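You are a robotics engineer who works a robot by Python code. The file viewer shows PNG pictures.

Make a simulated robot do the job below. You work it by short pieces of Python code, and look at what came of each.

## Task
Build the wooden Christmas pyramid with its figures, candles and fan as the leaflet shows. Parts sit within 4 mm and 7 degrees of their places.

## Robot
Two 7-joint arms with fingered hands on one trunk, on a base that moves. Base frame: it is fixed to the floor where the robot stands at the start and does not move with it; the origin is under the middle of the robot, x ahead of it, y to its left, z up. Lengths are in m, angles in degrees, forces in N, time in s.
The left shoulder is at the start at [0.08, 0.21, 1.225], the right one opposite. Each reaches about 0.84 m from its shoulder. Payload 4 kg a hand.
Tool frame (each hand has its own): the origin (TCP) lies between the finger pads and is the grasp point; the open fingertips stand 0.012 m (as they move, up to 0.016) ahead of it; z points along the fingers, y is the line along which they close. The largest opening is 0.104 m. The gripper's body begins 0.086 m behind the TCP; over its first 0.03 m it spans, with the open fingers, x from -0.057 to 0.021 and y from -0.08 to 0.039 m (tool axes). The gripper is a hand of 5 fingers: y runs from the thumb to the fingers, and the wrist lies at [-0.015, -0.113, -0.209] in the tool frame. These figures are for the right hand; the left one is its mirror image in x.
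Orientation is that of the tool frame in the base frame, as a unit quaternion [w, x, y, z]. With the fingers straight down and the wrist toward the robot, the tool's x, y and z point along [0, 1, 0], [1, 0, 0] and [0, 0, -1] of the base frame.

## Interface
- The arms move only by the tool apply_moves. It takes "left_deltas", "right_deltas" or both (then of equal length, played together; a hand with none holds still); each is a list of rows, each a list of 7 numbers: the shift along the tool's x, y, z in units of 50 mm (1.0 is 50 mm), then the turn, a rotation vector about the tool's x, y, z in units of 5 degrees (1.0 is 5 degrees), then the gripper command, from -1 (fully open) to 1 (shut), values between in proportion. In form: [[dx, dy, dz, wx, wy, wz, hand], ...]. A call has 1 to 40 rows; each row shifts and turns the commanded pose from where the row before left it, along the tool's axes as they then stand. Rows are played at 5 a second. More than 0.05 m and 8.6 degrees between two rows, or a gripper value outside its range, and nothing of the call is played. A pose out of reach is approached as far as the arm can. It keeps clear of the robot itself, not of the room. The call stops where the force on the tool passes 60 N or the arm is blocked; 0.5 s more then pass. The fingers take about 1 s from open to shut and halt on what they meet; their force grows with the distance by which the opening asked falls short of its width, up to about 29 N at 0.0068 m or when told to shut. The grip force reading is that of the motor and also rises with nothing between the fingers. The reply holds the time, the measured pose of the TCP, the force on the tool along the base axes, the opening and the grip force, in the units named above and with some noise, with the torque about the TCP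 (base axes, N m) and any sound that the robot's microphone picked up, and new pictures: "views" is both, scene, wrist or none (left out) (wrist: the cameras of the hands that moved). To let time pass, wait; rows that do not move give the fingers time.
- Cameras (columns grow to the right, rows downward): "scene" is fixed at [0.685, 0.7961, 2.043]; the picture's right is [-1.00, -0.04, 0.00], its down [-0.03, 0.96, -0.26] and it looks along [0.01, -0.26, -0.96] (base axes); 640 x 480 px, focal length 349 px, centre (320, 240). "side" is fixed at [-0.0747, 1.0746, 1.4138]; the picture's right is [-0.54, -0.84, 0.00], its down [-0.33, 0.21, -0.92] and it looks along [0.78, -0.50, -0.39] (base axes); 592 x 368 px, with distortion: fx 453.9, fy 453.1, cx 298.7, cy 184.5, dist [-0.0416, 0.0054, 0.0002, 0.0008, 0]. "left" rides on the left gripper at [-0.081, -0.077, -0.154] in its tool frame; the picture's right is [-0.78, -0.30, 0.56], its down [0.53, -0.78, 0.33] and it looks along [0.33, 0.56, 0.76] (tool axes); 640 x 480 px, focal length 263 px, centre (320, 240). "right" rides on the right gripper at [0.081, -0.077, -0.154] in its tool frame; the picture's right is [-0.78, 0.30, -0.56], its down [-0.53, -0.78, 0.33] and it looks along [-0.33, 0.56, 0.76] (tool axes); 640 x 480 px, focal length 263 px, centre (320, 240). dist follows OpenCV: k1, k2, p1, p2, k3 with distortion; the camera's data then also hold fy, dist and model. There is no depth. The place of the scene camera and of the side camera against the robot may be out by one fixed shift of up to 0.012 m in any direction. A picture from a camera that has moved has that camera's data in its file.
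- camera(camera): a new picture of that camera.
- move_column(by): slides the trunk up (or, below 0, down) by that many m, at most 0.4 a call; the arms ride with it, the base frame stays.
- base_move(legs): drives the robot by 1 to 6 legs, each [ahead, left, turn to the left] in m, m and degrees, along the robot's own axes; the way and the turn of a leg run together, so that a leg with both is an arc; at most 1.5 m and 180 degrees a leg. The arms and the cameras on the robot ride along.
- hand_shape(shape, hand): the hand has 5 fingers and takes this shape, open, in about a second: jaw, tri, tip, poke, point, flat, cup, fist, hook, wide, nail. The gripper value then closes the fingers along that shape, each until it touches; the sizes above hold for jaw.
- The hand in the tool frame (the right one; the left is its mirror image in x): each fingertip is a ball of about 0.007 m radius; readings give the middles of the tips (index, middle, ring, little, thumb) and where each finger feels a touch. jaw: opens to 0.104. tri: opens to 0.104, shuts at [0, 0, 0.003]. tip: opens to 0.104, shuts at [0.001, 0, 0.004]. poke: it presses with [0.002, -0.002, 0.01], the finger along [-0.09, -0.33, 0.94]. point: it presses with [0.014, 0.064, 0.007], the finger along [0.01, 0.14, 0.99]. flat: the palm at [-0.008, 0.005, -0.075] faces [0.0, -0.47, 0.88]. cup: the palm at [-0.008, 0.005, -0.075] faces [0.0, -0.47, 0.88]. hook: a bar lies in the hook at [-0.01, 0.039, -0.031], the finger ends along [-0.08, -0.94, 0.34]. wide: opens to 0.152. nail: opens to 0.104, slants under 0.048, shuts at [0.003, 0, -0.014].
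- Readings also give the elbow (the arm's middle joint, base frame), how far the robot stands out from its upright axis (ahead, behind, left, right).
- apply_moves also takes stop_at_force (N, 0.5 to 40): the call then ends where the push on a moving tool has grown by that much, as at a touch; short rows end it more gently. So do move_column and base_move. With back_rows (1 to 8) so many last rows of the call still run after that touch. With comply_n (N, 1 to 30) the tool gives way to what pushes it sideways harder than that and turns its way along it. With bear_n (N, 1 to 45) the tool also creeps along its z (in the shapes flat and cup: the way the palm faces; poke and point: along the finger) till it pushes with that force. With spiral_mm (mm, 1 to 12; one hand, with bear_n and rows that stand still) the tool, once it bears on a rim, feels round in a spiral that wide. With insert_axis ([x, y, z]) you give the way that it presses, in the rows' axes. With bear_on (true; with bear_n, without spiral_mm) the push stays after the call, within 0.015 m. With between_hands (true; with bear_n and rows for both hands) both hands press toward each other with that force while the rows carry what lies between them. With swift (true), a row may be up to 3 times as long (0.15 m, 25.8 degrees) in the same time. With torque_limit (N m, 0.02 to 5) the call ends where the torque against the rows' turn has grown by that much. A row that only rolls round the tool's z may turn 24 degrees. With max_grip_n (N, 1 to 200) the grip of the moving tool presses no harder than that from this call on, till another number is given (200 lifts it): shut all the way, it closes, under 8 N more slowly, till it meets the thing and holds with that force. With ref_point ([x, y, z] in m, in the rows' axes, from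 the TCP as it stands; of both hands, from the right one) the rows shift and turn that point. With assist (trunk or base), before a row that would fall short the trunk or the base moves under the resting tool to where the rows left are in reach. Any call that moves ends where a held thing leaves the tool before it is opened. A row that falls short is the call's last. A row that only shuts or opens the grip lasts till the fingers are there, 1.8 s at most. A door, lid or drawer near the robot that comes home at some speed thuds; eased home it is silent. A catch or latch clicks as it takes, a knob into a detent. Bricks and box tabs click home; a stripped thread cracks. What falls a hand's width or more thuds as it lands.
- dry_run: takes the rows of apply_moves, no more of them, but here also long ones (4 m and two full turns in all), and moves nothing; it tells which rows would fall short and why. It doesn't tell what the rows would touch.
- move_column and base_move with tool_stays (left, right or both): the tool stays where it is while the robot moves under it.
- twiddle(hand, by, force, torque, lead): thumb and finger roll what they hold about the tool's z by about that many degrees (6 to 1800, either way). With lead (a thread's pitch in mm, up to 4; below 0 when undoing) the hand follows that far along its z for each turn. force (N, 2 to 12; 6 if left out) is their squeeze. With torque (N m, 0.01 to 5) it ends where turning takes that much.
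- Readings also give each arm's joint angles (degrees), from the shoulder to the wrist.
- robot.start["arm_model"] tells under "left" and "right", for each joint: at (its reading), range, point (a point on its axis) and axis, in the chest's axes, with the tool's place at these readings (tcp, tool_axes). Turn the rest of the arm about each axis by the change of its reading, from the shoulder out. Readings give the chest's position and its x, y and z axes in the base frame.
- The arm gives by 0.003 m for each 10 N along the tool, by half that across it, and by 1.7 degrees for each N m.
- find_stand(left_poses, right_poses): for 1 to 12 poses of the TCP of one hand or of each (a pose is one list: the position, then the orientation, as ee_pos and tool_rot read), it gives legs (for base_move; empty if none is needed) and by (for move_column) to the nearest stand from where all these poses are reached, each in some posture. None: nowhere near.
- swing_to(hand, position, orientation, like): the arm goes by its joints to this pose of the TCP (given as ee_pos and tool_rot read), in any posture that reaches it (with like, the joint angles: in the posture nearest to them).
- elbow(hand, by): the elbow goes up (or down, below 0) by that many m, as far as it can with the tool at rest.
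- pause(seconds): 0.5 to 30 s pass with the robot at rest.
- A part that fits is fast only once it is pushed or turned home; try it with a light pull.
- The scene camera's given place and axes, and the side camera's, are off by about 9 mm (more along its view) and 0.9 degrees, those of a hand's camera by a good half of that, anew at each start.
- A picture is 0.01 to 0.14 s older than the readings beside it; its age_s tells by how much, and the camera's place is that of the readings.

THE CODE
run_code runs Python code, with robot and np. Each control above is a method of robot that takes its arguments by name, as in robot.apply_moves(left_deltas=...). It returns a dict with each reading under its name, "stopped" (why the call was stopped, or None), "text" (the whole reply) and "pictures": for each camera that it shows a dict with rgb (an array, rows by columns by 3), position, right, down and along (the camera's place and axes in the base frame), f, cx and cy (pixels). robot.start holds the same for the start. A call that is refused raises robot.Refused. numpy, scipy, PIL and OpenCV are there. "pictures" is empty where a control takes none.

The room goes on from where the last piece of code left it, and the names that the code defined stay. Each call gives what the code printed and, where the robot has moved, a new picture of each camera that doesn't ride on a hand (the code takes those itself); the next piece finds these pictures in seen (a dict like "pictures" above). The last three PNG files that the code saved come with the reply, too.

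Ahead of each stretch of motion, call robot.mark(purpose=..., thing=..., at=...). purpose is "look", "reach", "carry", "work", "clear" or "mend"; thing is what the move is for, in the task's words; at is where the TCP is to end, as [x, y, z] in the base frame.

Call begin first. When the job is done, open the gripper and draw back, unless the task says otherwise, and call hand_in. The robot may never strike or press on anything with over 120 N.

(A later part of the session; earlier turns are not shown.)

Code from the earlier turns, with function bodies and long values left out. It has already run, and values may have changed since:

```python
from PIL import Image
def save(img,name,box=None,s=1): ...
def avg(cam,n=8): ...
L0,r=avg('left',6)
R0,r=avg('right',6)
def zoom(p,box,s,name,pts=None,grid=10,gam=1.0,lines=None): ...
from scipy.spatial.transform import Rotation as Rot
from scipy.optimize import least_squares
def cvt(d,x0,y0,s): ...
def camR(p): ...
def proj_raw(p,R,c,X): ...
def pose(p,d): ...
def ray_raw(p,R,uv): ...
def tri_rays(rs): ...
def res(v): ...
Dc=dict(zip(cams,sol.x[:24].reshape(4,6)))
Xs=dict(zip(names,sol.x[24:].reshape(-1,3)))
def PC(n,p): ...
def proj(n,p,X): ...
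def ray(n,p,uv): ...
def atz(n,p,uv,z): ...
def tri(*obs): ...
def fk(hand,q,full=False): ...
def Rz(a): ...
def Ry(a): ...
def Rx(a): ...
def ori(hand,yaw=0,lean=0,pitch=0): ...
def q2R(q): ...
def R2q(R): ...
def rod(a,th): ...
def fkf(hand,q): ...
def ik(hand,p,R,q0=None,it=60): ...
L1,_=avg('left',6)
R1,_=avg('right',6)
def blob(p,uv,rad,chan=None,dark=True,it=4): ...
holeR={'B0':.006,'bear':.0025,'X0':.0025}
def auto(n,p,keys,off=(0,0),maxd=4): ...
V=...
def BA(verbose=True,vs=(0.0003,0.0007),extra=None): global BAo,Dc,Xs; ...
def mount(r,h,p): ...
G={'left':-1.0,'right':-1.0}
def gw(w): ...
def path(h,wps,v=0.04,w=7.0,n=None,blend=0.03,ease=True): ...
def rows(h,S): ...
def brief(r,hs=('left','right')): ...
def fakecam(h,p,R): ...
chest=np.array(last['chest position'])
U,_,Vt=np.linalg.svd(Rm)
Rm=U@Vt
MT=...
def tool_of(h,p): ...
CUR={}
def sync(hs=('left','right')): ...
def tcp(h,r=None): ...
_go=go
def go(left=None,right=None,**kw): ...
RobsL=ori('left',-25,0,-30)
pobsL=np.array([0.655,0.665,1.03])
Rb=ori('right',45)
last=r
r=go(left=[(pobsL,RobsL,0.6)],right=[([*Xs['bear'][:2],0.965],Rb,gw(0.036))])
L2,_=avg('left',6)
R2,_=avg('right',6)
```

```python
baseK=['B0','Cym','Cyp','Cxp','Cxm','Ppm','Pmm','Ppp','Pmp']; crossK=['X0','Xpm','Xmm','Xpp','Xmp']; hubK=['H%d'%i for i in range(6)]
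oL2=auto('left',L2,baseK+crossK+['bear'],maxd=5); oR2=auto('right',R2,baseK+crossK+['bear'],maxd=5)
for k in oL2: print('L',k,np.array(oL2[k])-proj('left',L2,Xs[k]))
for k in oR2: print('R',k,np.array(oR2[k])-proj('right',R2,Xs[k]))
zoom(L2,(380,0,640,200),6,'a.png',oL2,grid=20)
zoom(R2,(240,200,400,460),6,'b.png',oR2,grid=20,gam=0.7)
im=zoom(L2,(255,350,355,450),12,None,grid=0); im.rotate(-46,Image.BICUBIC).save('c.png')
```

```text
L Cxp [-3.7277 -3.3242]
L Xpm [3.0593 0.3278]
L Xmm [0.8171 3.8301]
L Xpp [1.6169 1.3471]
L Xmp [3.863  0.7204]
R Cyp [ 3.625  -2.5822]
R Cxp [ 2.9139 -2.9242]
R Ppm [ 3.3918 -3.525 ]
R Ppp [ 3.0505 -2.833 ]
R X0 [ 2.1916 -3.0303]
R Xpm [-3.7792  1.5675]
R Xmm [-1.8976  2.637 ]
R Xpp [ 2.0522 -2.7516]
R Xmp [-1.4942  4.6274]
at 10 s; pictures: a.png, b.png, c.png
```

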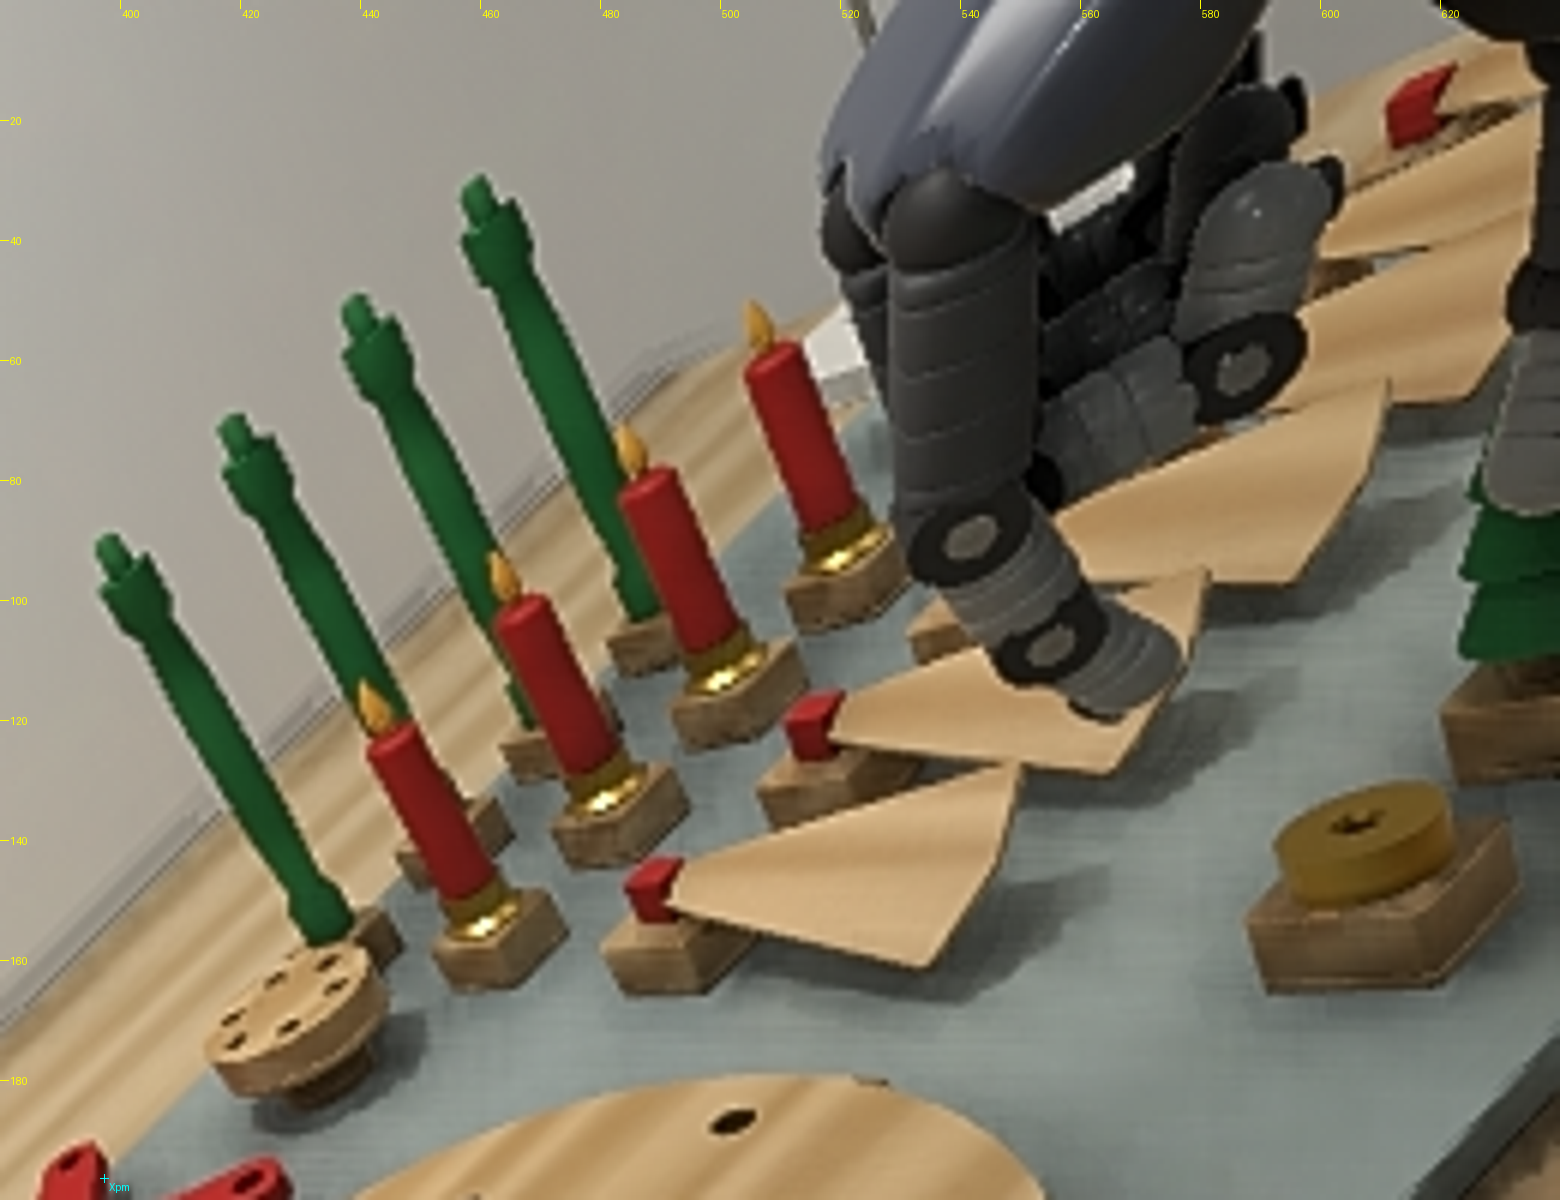

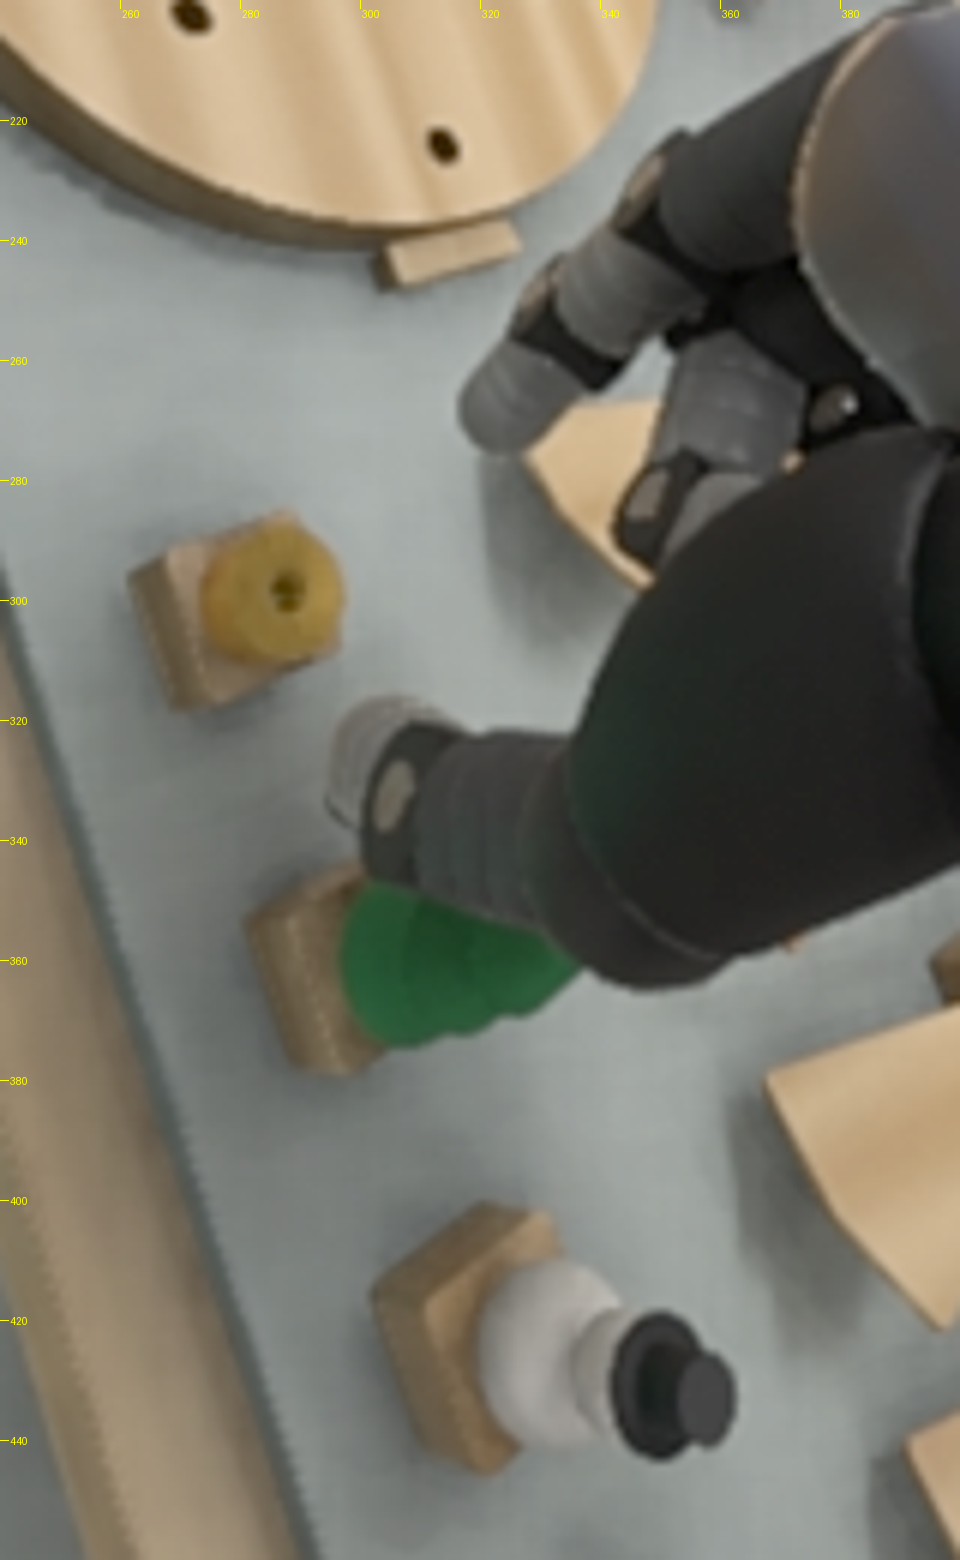

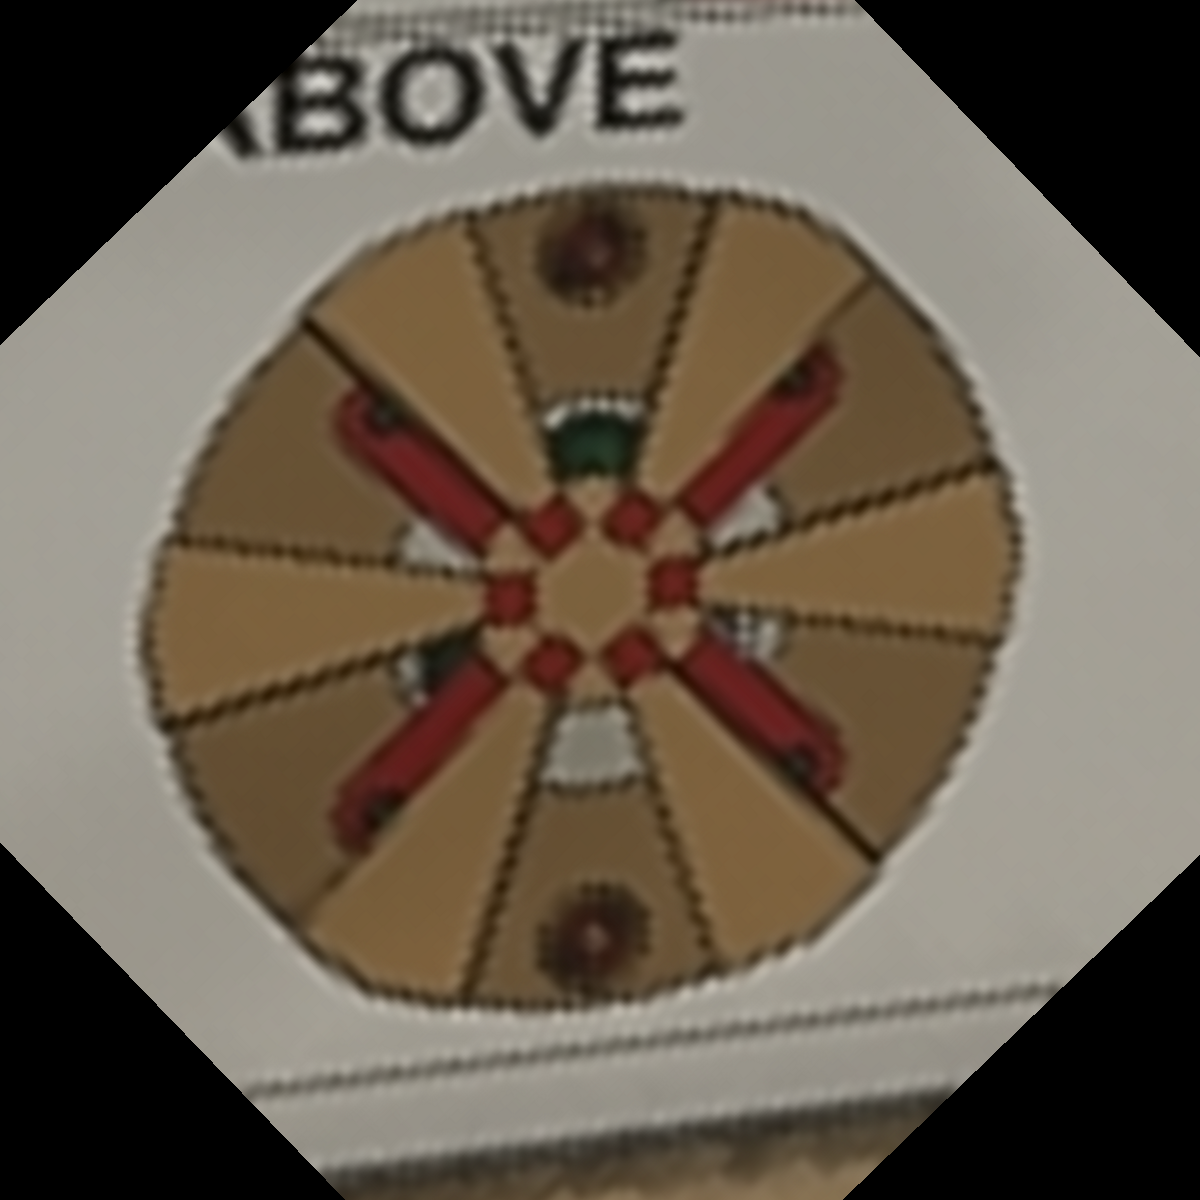

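```python
def refine(n,p,o):
    out={}; R,c=PC(n,p)
    for k,uv in o.items():
        if k in holeR:
            q=(Xs[k]-c)@R; rp=holeR[k]*p['f']/q[2]*np.linalg.norm(q)/q[2]+1.0
            b=blob(p,uv,rp,chan=0); out[k]=b if (b is not None and np.hypot(b[0]-uv[0],b[1]-uv[1])<1.2) else uv
        else: out[k]=uv
    return out
oL2=refine('left',L2,cvt(dict(B0=(925,457),Cym=(1004,373),Ppm=(915,403),Cxp=(843,439),Ppp=(831,490),Cyp=(842,544),Pmp=(936,528),Cxm=(1051,486),Pmm=(1041,417),X0=(777,424),Xpm=(783,386),Xmm=(847,394),Xmp=(772,468),Xpp=(723,452),Mpp=(679,514),Mmp=(957,710)),0,0,2))
oL2.update(cvt(dict(bear=(1357,823),post1=(474,180),post2=(355,299),post3=(232,419),post4=(108,538),cand1=(752,299),cand2=(621,423),cand3=(493,550),cand4=(362,679),b6lo=(932,966),b6hi=(1022,765),b5lo=(1111,773),b5hi=(1207,570),b4lo=(1296,583),b4hi=(1389,380),
   H0=(329,963),H1=(277,979),H2=(233,1018),H3=(235,1043),H4=(289,1027),H5=(336,987)),380,0,6))
oR2=refine('right',R2,cvt(dict(B0=(583,333),Cym=(627,448),Ppm=(662,392),Cxp=(672,332),Ppp=(614,275),Cyp=(541,226),Pmp=(492,265),Cxm=(460,333),Pmm=(544,405),X0=(750,329),Xpm=(801,376),Xmm=(736,385),Xmp=(691,279),Xpp=(759,284),Mmp=(343,163),Mpp=(723,230),post4=(1062,427),post3=(1109,513),post2=(1157,604),b4lo=(736,760),b4hi=(794,843),b3lo=(783,881)),0,0,2))
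oR2.update(cvt(dict(bear=(288,592),hat=(707,1400)),240,200,6))
V+= [dict(n='left',p=L2,o=oL2,st=0),dict(n='right',p=R2,o=oR2,st=0)]
BA()
```

```text
scene [-6.56 -3.77  5.6 ] [-1.   -0.49  0.02] sd [4.5 3.6 2.7] [0.18 0.22 0.13]
side [-8.22  6.38 16.06] [-0.22  0.17  0.29] sd [2.5 2.5 2.4] [0.12 0.13 0.1 ]
left [-2.69 -0.87 -8.66] [-0.15  0.07 -0.03] sd [1.4 0.9 0.9] [0.1  0.07 0.07]
right [ 0.7  -1.46 -9.  ] [0.53 0.14 0.37] sd [0.8 1.1 1. ] [0.07 0.08 0.08]
stand [-0.9594  2.3449 -0.0087]
0 scene n 34 rms 0.26 worst Tab_mm 0.56 [-0.01 -0.01  0.01] [-0.006 -0.003  0.   ]
1 side n 36 rms 0.35 worst b1lo 0.80 [-0.02  0.01  0.03] [-0.001  0.001  0.002]
2 left n 47 rms 0.35 worst Cxm 0.69 [-0.08 -0.12  0.14] [ 0.017 -0.023 -0.02 ]
3 right n 26 rms 0.31 worst Mmm 0.74 [-0.04  0.18 -0.07] [-0.028 -0.035 -0.01 ]
4 left n 25 rms 0.18 worst Xpp 0.37 [ 0.15 -0.    0.03] [-0.021  0.021 -0.003]
5 right n 34 rms 0.39 worst hat 1.16 [ 0.02 -0.3   0.17] [ 0.089 -0.006 -0.053]
6 left n 37 rms 0.52 worst Mmp 1.82 [-0.1   0.12 -0.25] [0.001 0.003 0.022]
7 right n 24 rms 0.52 worst Mmp 1.61 [ 0.02  0.1  -0.19] [-0.05   0.043  0.07 ]
B0 [0.7302 0.5012 0.908 ] [0.62   0.8905 1.1641]
bear [0.6649 0.3601 0.9173] [0.5501 0.7828 1.1997]
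at 10 s; pictures: none, as the robot has not moved
```

```python
def tipsw(h,p,tips):
    t,R=tool_of(h,p); return t+np.array(tips)@R.T
def circ(n,p,X,rad,d=None):
    R,c=pose(p,Dc[n] if d is None else d); v=X-c; D=np.linalg.norm(v); v/=D; a=np.cross(v,[0.3,0.2,1]); a/=np.linalg.norm(a); b=np.cross(v,a)
    th=np.linspace(0,2*np.pi,40)[:,None]; return [tuple(x) for x in proj_raw(p,R,c,X+rad*(a*np.cos(th)+b*np.sin(th)))]
def tipov(h,p,tips,box,s,d=None):
    T=tipsw(h,p,tips); return zoom(p,box,s,None,grid=0,gam=0.6,lines=[circ(h,p,X,0.007,d) for X in T[[0,1,4]]])
def hcat(ims,name):
    W=sum(i.width for i in ims); H=max(i.height for i in ims); o=Image.new('RGB',(W,H)); x=0
    for i in ims: o.paste(i,(x,0)); x+=i.width
    if name: o.save(name)
    return o
z6=np.zeros(6)
hcat([tipov('right',R1,robot.start['right_fingertips'],(265,205,375,405),4,d) for d in (z6,None)]+[tipov('right',R2,last['right_fingertips'],(265,205,375,405),4,d) for d in (z6,None)],'a.png')
hcat([tipov('left',L1,robot.start['left_fingertips'],(265,195,375,395),4,d) for d in (z6,None)]+[tipov('left',L2,last['left_fingertips'],(265,195,375,395),4,d) for d in (z6,None)],'b.png')
for v in V[-2:]:
    print(v['n'],{k:(proj_raw(v['p'],*v['pose'],Xs[k])-uv).round(1).tolist() for k,uv in v['o'].items() if k in Xs})
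```

```text
left {'B0': [0.1, 0.0], 'Cym': [-0.1, 0.0], 'Ppm': [0.1, -0.1], 'Cxp': [0.1, 0.0], 'Ppp': [0.2, -0.0], 'Cyp': [0.1, 0.0], 'Pmp': [0.1, 0.1], 'Cxm': [0.0, -0.0], 'Pmm': [0.1, -0.0], 'X0': [0.2, 0.2], 'Xpm': [0.2, 0.4], 'Xmm': [-1.6, 0.1], 'Xmp': [-0.4, -0.1], 'Xpp': [-0.5, -0.8], 'Mpp': [-0.8, -0.8], 'Mmp': [-1.8, -0.1], 'bear': [0.1, 0.1], 'post1': [-0.1, 0.3], 'post2': [-0.2, 0.0], 'post3': [-0.2, -0.2], 'post4': [-0.2, -0.0], 'cand1': [-0.2, -0.4], 'cand2': [0.1, 0.0], 'cand3': [-0.1, -0.1], 'cand4': [-0.1, 0.1], 'b6lo': [-0.1, 0.0], 'b6hi': [0.3, 0.1], 'b5lo': [0.3, -0.1], 'b5hi': [0.3, -0.0], 'b4lo': [-0.3, -0.4], 'b4hi': [0.0, -0.0], 'H0': [-0.0, 0.0], 'H1': [-0.1, 0.2], 'H2': [-0.0, 0.1], 'H3': [0.3, -0.0], 'H4': [0.1, 0.1], 'H5': [0.1, -0.0]}
right {'B0': [0.0, -0.0], 'Cym': [0.0, -0.1], 'Ppm': [-0.0, 0.0], 'Cxp': [-0.0, -0.0], 'Ppp': [0.0, -0.0], 'Cyp': [-0.0, -0.1], 'Pmp': [-0.0, -0.1], 'Cxm': [0.1, -0.2], 'Pmm': [0.0, -0.1], 'X0': [0.0, 0.2], 'Xpm': [0.8, 0.1], 'Xmm': [0.1, -0.8], 'Xmp': [-0.2, 0.2], 'Xpp': [0.8, 0.6], 'Mmp': [-1.5, 0.5], 'Mpp': [-0.4, 0.9], 'post4': [0.1, 0.0], 'post3': [-0.2, 0.1], 'post2': [0.2, 0.1], 'b4lo': [-0.4, 0.1], 'b4hi': [-0.1, 0.1], 'b3lo': [-0.3, 0.2], 'bear': [0.0, 0.0], 'hat': [-0.2, -0.3]}
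at 10 s; pictures: a.png, b.png
```

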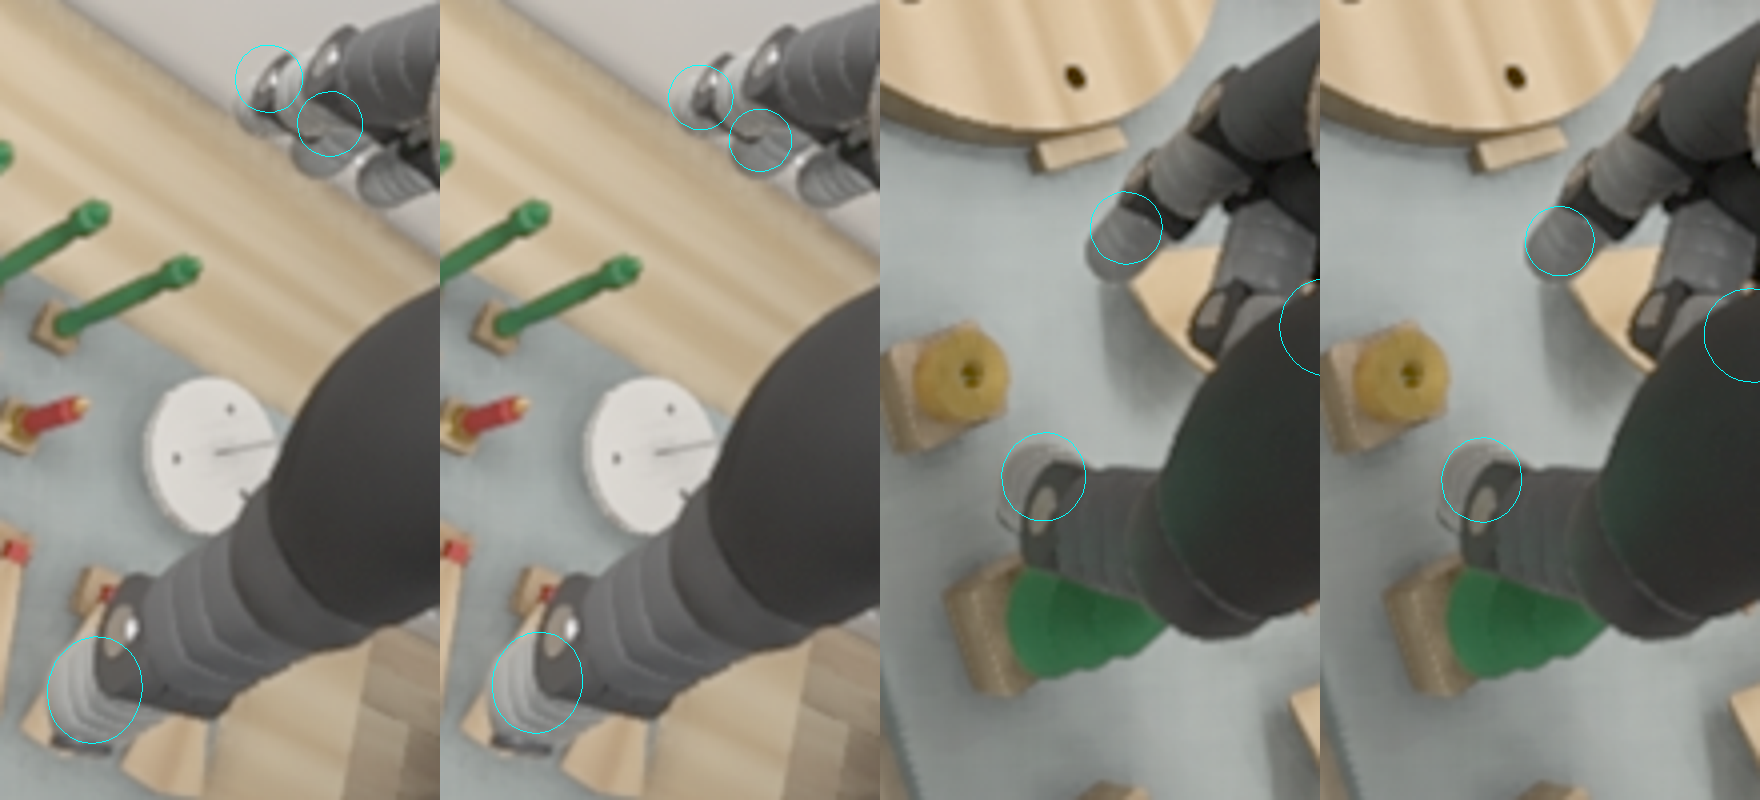

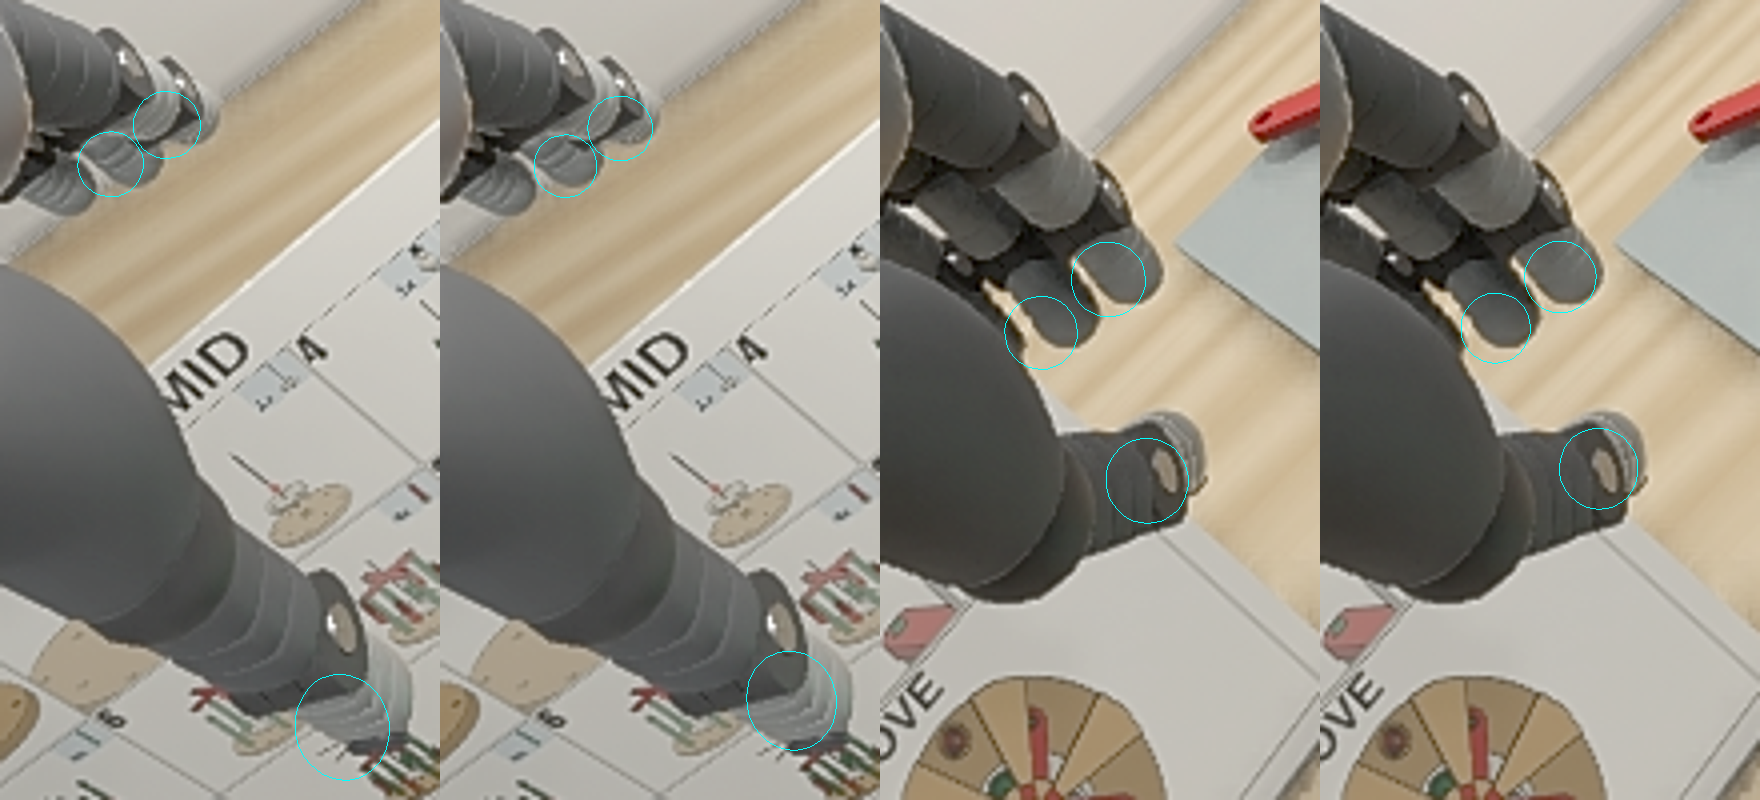

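```python
for v in V[4:]:
    for k in ['Xpm','Xmm','Xpp','Xmp','Mmp','Mpp','Mmm']: v['o'].pop(k,None)
sig={'scene':(np.array([.008,.008,.015]),0.012),'side':(np.array([.008,.008,.015]),0.012),'left':(np.array([.003,.003,.009]),0.006),'right':(np.array([.003,.003,.009]),0.006)}
BA()
for k in sorted(Xs): print(k,Xs[k],end='; ')
T=tipsw('right',R2,last['right_fingertips'])
def ring(n,p,c,r,R=np.eye(3),m=36):
    th=np.linspace(0,2*np.pi,m+1); return [tuple(x) for x in proj(n,p,np.array(c)+np.c_[r*np.cos(th),r*np.sin(th),0*th]@R.T)]
b=Xs['bear']
a1=zoom(L2,(540,50,640,175),9,None,grid=0,lines=[circ('left',L2,X,0.007) for X in T[[0,1,4]]]+[ring('left',L2,b,0.010),ring('left',L2,b-[0,0,0.008],0.010)])
a2=zoom(R2,(255,275,305,325),14,None,grid=0,lines=[ring('right',R2,b,0.010),ring('right',R2,b-[0,0,0.008],0.010),ring('right',R2,b,0.0025)])
hcat([a1,a2],'a.png')
```

```text
scene [-5.54 -4.76  5.13] [-1.05 -0.53 -0.01] sd [5.  4.1 3.2] [0.2  0.25 0.15]
side [-9.04  7.56 17.87] [-0.15  0.21  0.28] sd [2.8 2.7 2.9] [0.13 0.15 0.11]
left [-2.77 -0.64 -9.06] [-0.19  0.06 -0.11] sd [1.6 0.9 1.1] [0.11 0.07 0.08]
right [ 0.97 -1.27 -9.48] [0.61 0.09 0.33] sd [0.8 1.1 1.2] [0.08 0.09 0.09]
stand [-0.9365  3.1796 -0.082 ]
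0 scene n 33 rms 0.25 worst Tab_mm 0.54 [-0.01 -0.01  0.  ] [-0.004 -0.002 -0.   ]
1 side n 36 rms 0.36 worst b1lo 0.76 [-0.01  0.01  0.01] [-0.001  0.001  0.001]
2 left n 47 rms 0.33 worst Cxm 0.73 [-0.08 -0.08  0.11] [ 0.019 -0.025 -0.017]
3 right n 26 rms 0.30 worst Mmm 0.70 [-0.08  0.19  0.04] [-0.036 -0.023 -0.019]
4 left n 19 rms 0.12 worst cand4 0.24 [0.09 0.12 0.  ] [-0.024  0.016  0.017]
5 right n 28 rms 0.39 worst hat 1.11 [ 0.06 -0.25  0.05] [ 0.076 -0.004 -0.04 ]
6 left n 31 rms 0.19 worst cand1 0.42 [-0.04 -0.04 -0.12] [ 0.002  0.01  -0.002]
7 right n 18 rms 0.20 worst hat 0.40 [ 0.03  0.05 -0.1 ] [-0.032  0.029  0.064]
B0 [0.7298 0.5014 0.9085] [0.6523 0.9889 1.2858]
bear [0.6647 0.3603 0.9179] [0.5711 0.8415 1.3258]
B0 [0.7298 0.5014 0.9085]; Cxm [0.656  0.5002 0.9085]; Cxp [0.8036 0.5027 0.9085]; Cym [0.731  0.4276 0.9085]; Cyp [0.7286 0.5753 0.9085]; H0 [0.8794 0.3865 0.9223]; H1 [0.8949 0.3932 0.9224]; H2 [0.8974 0.4099 0.9224]; H3 [0.8842 0.4206 0.9225]; H4 [0.8682 0.4141 0.9225]; H5 [0.8659 0.3972 0.9224]; Mmm [0.6406 0.0178 0.8915]; Mmp [0.6296 0.6136 0.8914]; Mpm [0.9482 0.022  0.8915]; Mpp [0.9395 0.6189 0.8904]; Pmm [0.6881 0.4584 0.9085]; Pmp [0.6866 0.543  0.9085]; Ppm [0.773  0.4599 0.9085]; Ppp [0.7714 0.5445 0.9085]; Sbot [0.8879 0.0954 0.9362]; Stop [0.8872 0.0955 1.0942]; Tab_mm [ 0.6217 -0.0844  0.8796]; Txp [0.915  0.0955 0.9353]; Tym [0.8748 0.0716 0.9349]; Typ [0.8745 0.1184 0.9348]; X0 [0.8866 0.5053 0.9106]; Xmm [0.8449 0.462  0.9105]; Xmp [0.8435 0.5463 0.9105]; Xpm [0.9293 0.4617 0.9104]; Xpp [0.928  0.5482 0.9104]; b1hi [0.7321 0.0382 0.923 ]; b1lo [0.7318 0.0763 0.904 ]; b2hi [0.7313 0.0982 0.923 ]; b2lo [0.7305 0.1364 0.9039]; b3hi [0.7299 0.1581 0.9231]; b3lo [0.7304 0.1963 0.9039]; b4hi [0.7293 0.2182 0.9231]; b4lo [0.7291 0.2558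 0.9039]; b5hi [0.7282 0.2778 0.923 ]; b5lo [0.7282 0.316  0.9039]; b6hi [0.7269 0.3378 0.9229]; b6lo [0.7266 0.3756 0.904 ]; bear [0.6647 0.3603 0.9179]; cand1 [0.8585 0.1988 0.9866]; cand2 [0.8584 0.2506 0.9868]; cand3 [0.8582 0.3015 0.9869]; cand4 [0.8579 0.3527 0.9867]; hat [0.6658 0.2515 0.9495]; post1 [0.9196 0.1982 1.0488]; post2 [0.9177 0.2509 1.0487]; post3 [0.9172 0.3025 1.0487]; post4 [0.916  0.3544 1.0487]; tree1 [0.6662 0.1959 0.9618]; tree2 [0.6647 0.3057 0.9618];
at 10 s; pictures: a.png
```

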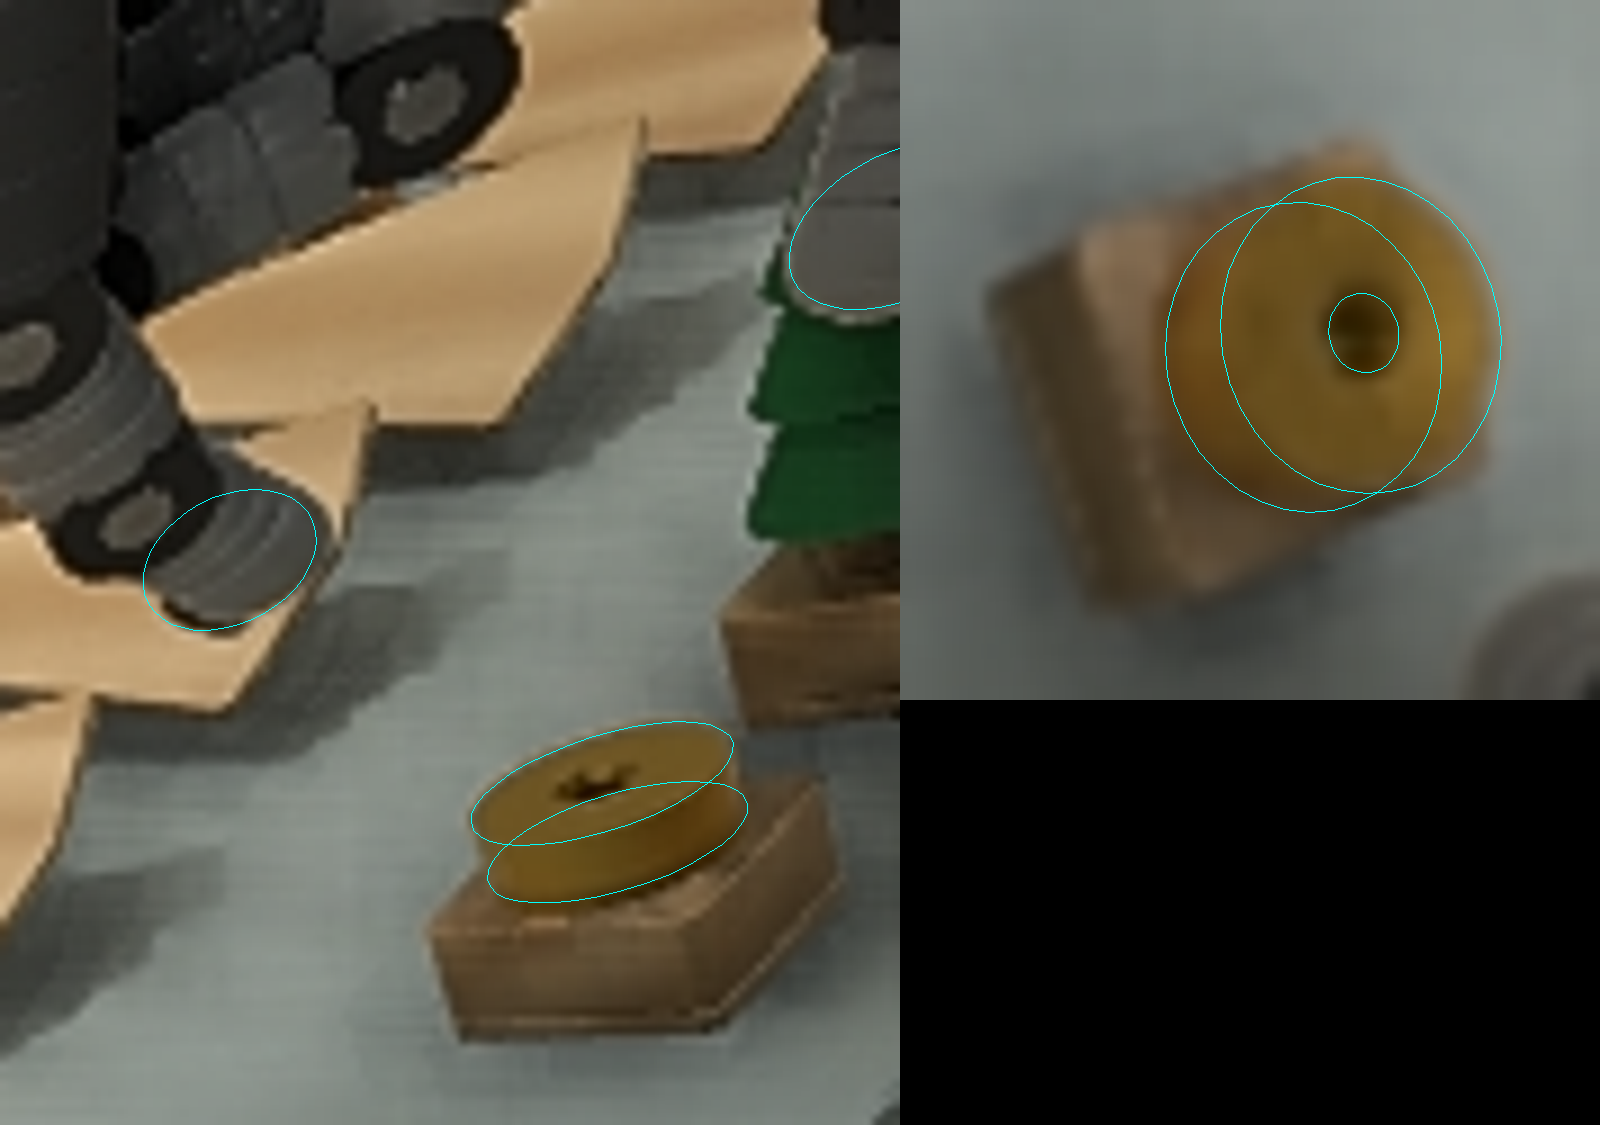

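```python
b=Xs['bear']
robot.mark(purpose='reach',thing='bearing',at=[b[0],b[1],0.920])
r=go(right=[([b[0],b[1],0.9200],Rb,gw(0.030))],v=0.015)
print(r['right_fingertips'])
def snap(n=4,hs=('left','right')):
    global LL,RR_
    if 'left' in hs: LL,_=avg('left',n); CUR['left']=tool_of('left',LL)
    if 'right' in hs: RR_,_=avg('right',n); CUR['right']=tool_of('right',RR_)
    print('tcp',{h:CUR[h][0] for h in hs})
snap()
T=tipsw('right',RR_,last['right_fingertips']); print(T[[0,4]])
def around(n,p,X,half,s,lines=None,gam=0.8,pts=None):
    u,v=proj(n,p,X); u=int(round(u));v=int(round(v)); return zoom(p,(u-half,v-half,u+half,v+half),s,None,grid=0,gam=gam,lines=lines,pts=pts)
hcat([around('left',LL,b,45,9,[ring('left',LL,b,0.010)]),around('right',RR_,b,45,9,[ring('right',RR_,b,0.010)])],'a.png')
save(RR_['rgb'],'b.png',None,1.5)
```

```text
right t 11.8 p [0.6643 0.3608 0.9189] F [0.0, 0.4, -0.1] T [0.02, 0.02, -0.02] w 0.0335 gf 0.0 q [-87  -4  56 102  12 -64 -15]
  > right joints allow a turn about the tool's z of: [200.0, -90.0]
[[0.0009, 0.0229, 0.0034], [-0.0095, -0.0039, -0.0483], [-0.0252, -0.0068, -0.0541], [-0.0359, -0.0075, -0.0616], [-0.0005, -0.0226, 0.0034]]
tcp {'left': array([0.6572, 0.6639, 1.0304]), 'right': array([0.6641, 0.3592, 0.9198])}
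[[0.6797 0.376  0.9164]
 [0.6485 0.3429 0.9165]]
at 12 s; pictures: scene, side, a.png, b.png
```

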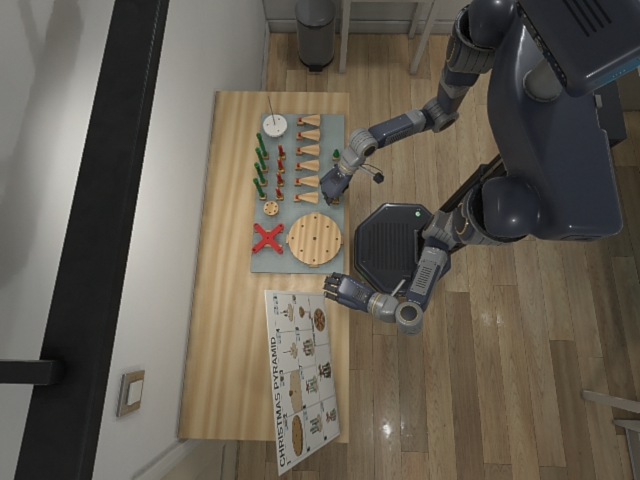

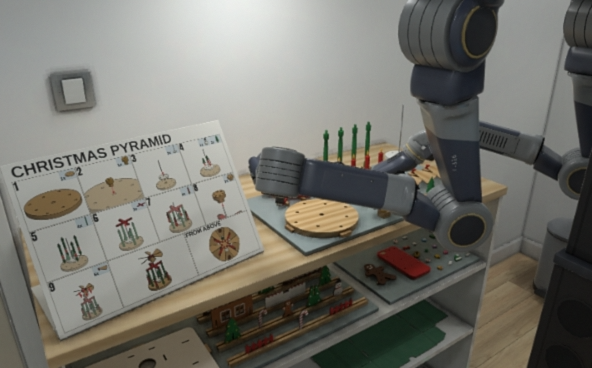

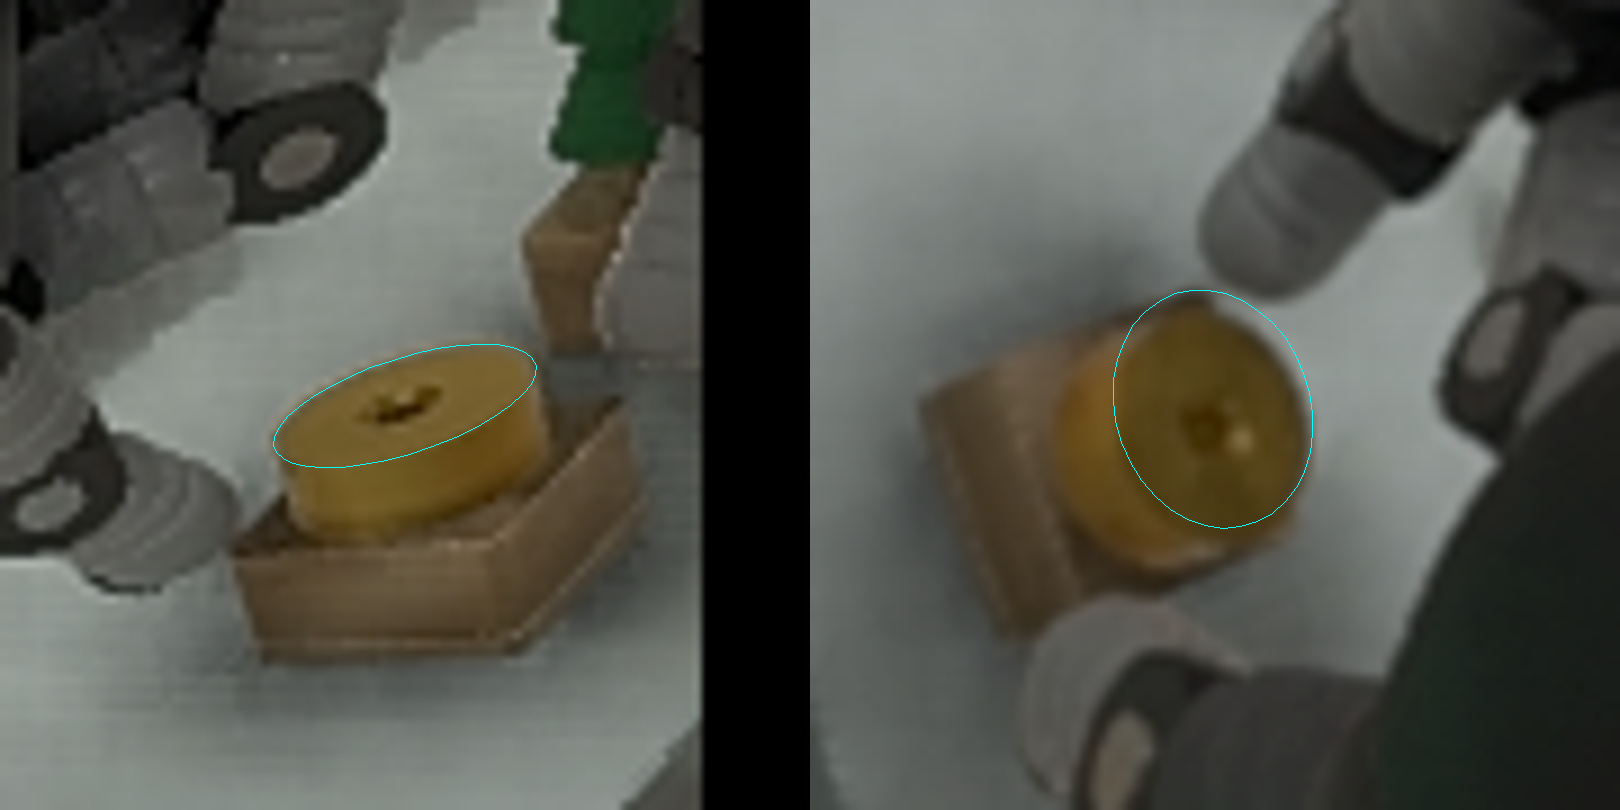

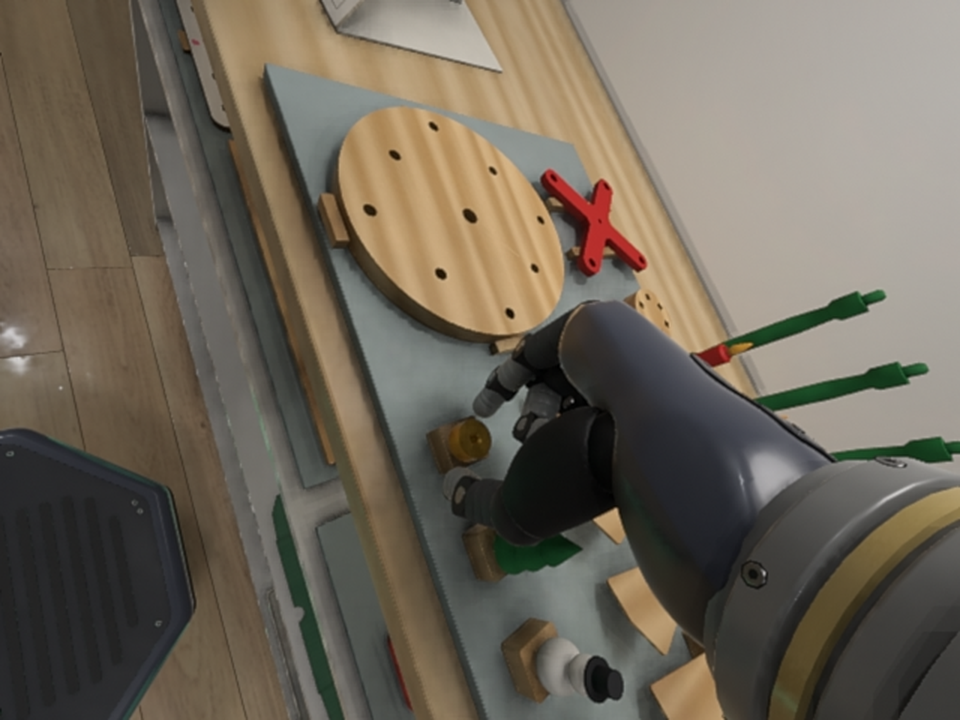

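```python
def pnp(n,p,o,prior=(0.001,0.002)):
    ks=list(o); X=np.array([Xs[k] for k in ks]); UV=np.array([o[k] for k in ks])
    def f(d): return np.r_[((proj_raw(p,*pose(p,Dc[n]+d),X)-UV)/0.15).ravel(),d[:3]/prior[0],d[3:]/prior[1]]
    s=least_squares(f,np.zeros(6),x_scale=0.001,loss='soft_l1'); d=s.x
    R,c=pose(p,Dc[n]+d); R0_,c0=pose(p,Dc[n]); t,Rt=tool_of(n,p)
    G_=R@R0_.T; t2=c+G_@(t-c0)
    e=np.linalg.norm(proj_raw(p,R,c,X)-UV,axis=1)
    print(n,'pnp n',len(ks),'rms %.2f'%np.sqrt((e**2).mean()),'tcp shift mm',((t2-t)*1000).round(2),'rot',np.degrees(Rot.from_matrix(G_).as_rotvec()).round(2))
    return d
o=auto('right',RR_,baseK+['X0']); o['bear']=blob(RR_,proj('right',RR_,b)+[-0.5,2],3.5,chan=0)
print({k:(np.array(o[k])-proj('right',RR_,Xs[k])).round(2).tolist() for k in o})
d=pnp('right',RR_,o)
r=robot.dry_run(right_deltas=[[0,0,0,0,0,0,G['right']]]); print(r['text'])
```

```text
{'B0': [0.1, 1.66], 'Cym': [0.11, 1.79], 'Cyp': [0.23, 1.54], 'Cxp': [0.18, 1.38], 'Cxm': [0.14, 2.07], 'Ppm': [0.19, 1.62], 'Pmm': [0.14, 1.98], 'Ppp': [0.23, 1.38], 'Pmp': [0.18, 1.71], 'X0': [0.25, 1.3], 'bear': [-1.25, 2.23]}
right pnp n 11 rms 0.31 tcp shift mm [0.36 1.52 0.8 ] rot [-0.07  0.07  0.08]
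every row is in reach
right fingertips at the last pose, as now bent (base frame): [[0.679, 0.377, 0.915], [0.668, 0.351, 0.967], [0.677, 0.338, 0.974], [0.684, 0.329, 0.98], [0.648, 0.344, 0.916]]
at 12 s; pictures: scene, side
```

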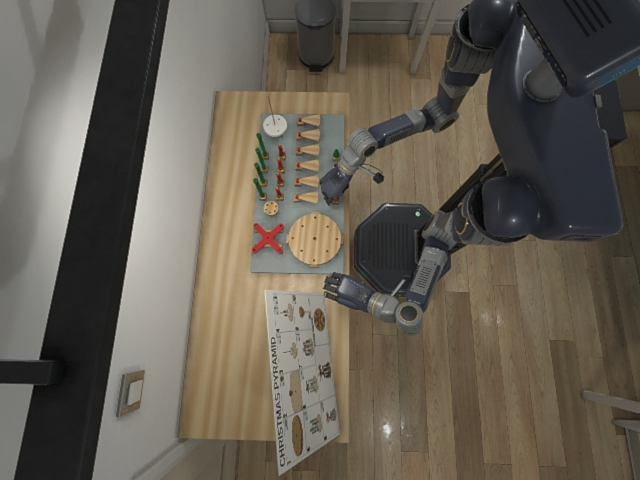

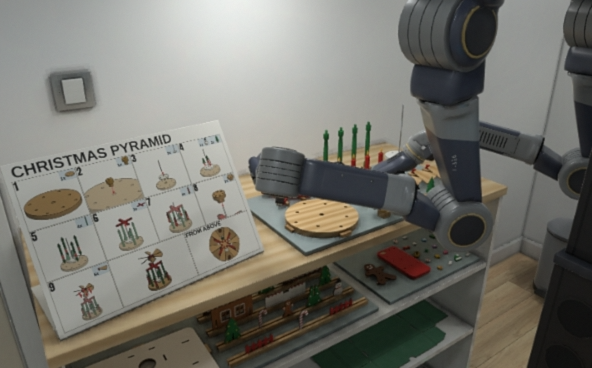

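```python
for i in range(2):
    r=robot.pause(seconds=0.5); last=r
    pr=robot.camera(camera='right')['pictures']['right']; pl=robot.camera(camera='left')['pictures']['left']
    print(r['t'],r['right_ee_pos'],r['right_tool_rot'],tool_of('right',pr)[0],np.round(R2q(tool_of('right',pr)[1]),4),'|',r['left_ee_pos'],tool_of('left',pl)[0], r['chest position'],r['right_force'])
snap()
o=auto('right',RR_,baseK+['X0']); d=pnp('right',RR_,o)
o=auto('left',LL,baseK+['X0']); d=pnp('left',LL,o)
```

```text
12.3 [0.6643, 0.3607, 0.919] [-0.002, 0.384, 0.923, 0.001] [0.6642 0.3592 0.92  ] [-0.0006  0.3831  0.9237 -0.0001] | [0.6561, 0.6648, 1.0316] [0.6572 0.6639 1.0304] [0.2853, 0.3577, 1.3573] [0.7, 0.7, -0.3]
12.8 [0.6644, 0.3607, 0.9191] [-0.002, 0.384, 0.923, 0.001] [0.6642 0.359  0.9201] [-0.0005  0.3831  0.9237 -0.0001] | [0.656, 0.6648, 1.0316] [0.6572 0.6639 1.0304] [0.2853, 0.3577, 1.3573] [-0.8, -0.3, 0.0]
tcp {'left': array([0.6572, 0.6639, 1.0304]), 'right': array([0.6642, 0.359 , 0.9201])}
right pnp n 10 rms 0.07 tcp shift mm [0.3  1.82 0.31] rot [-0.04  0.01  0.03]
left pnp n 10 rms 0.08 tcp shift mm [-0.02 -0.25  0.09] rot [ 0.03 -0.01  0.01]
at 13 s; pictures: scene, side
```

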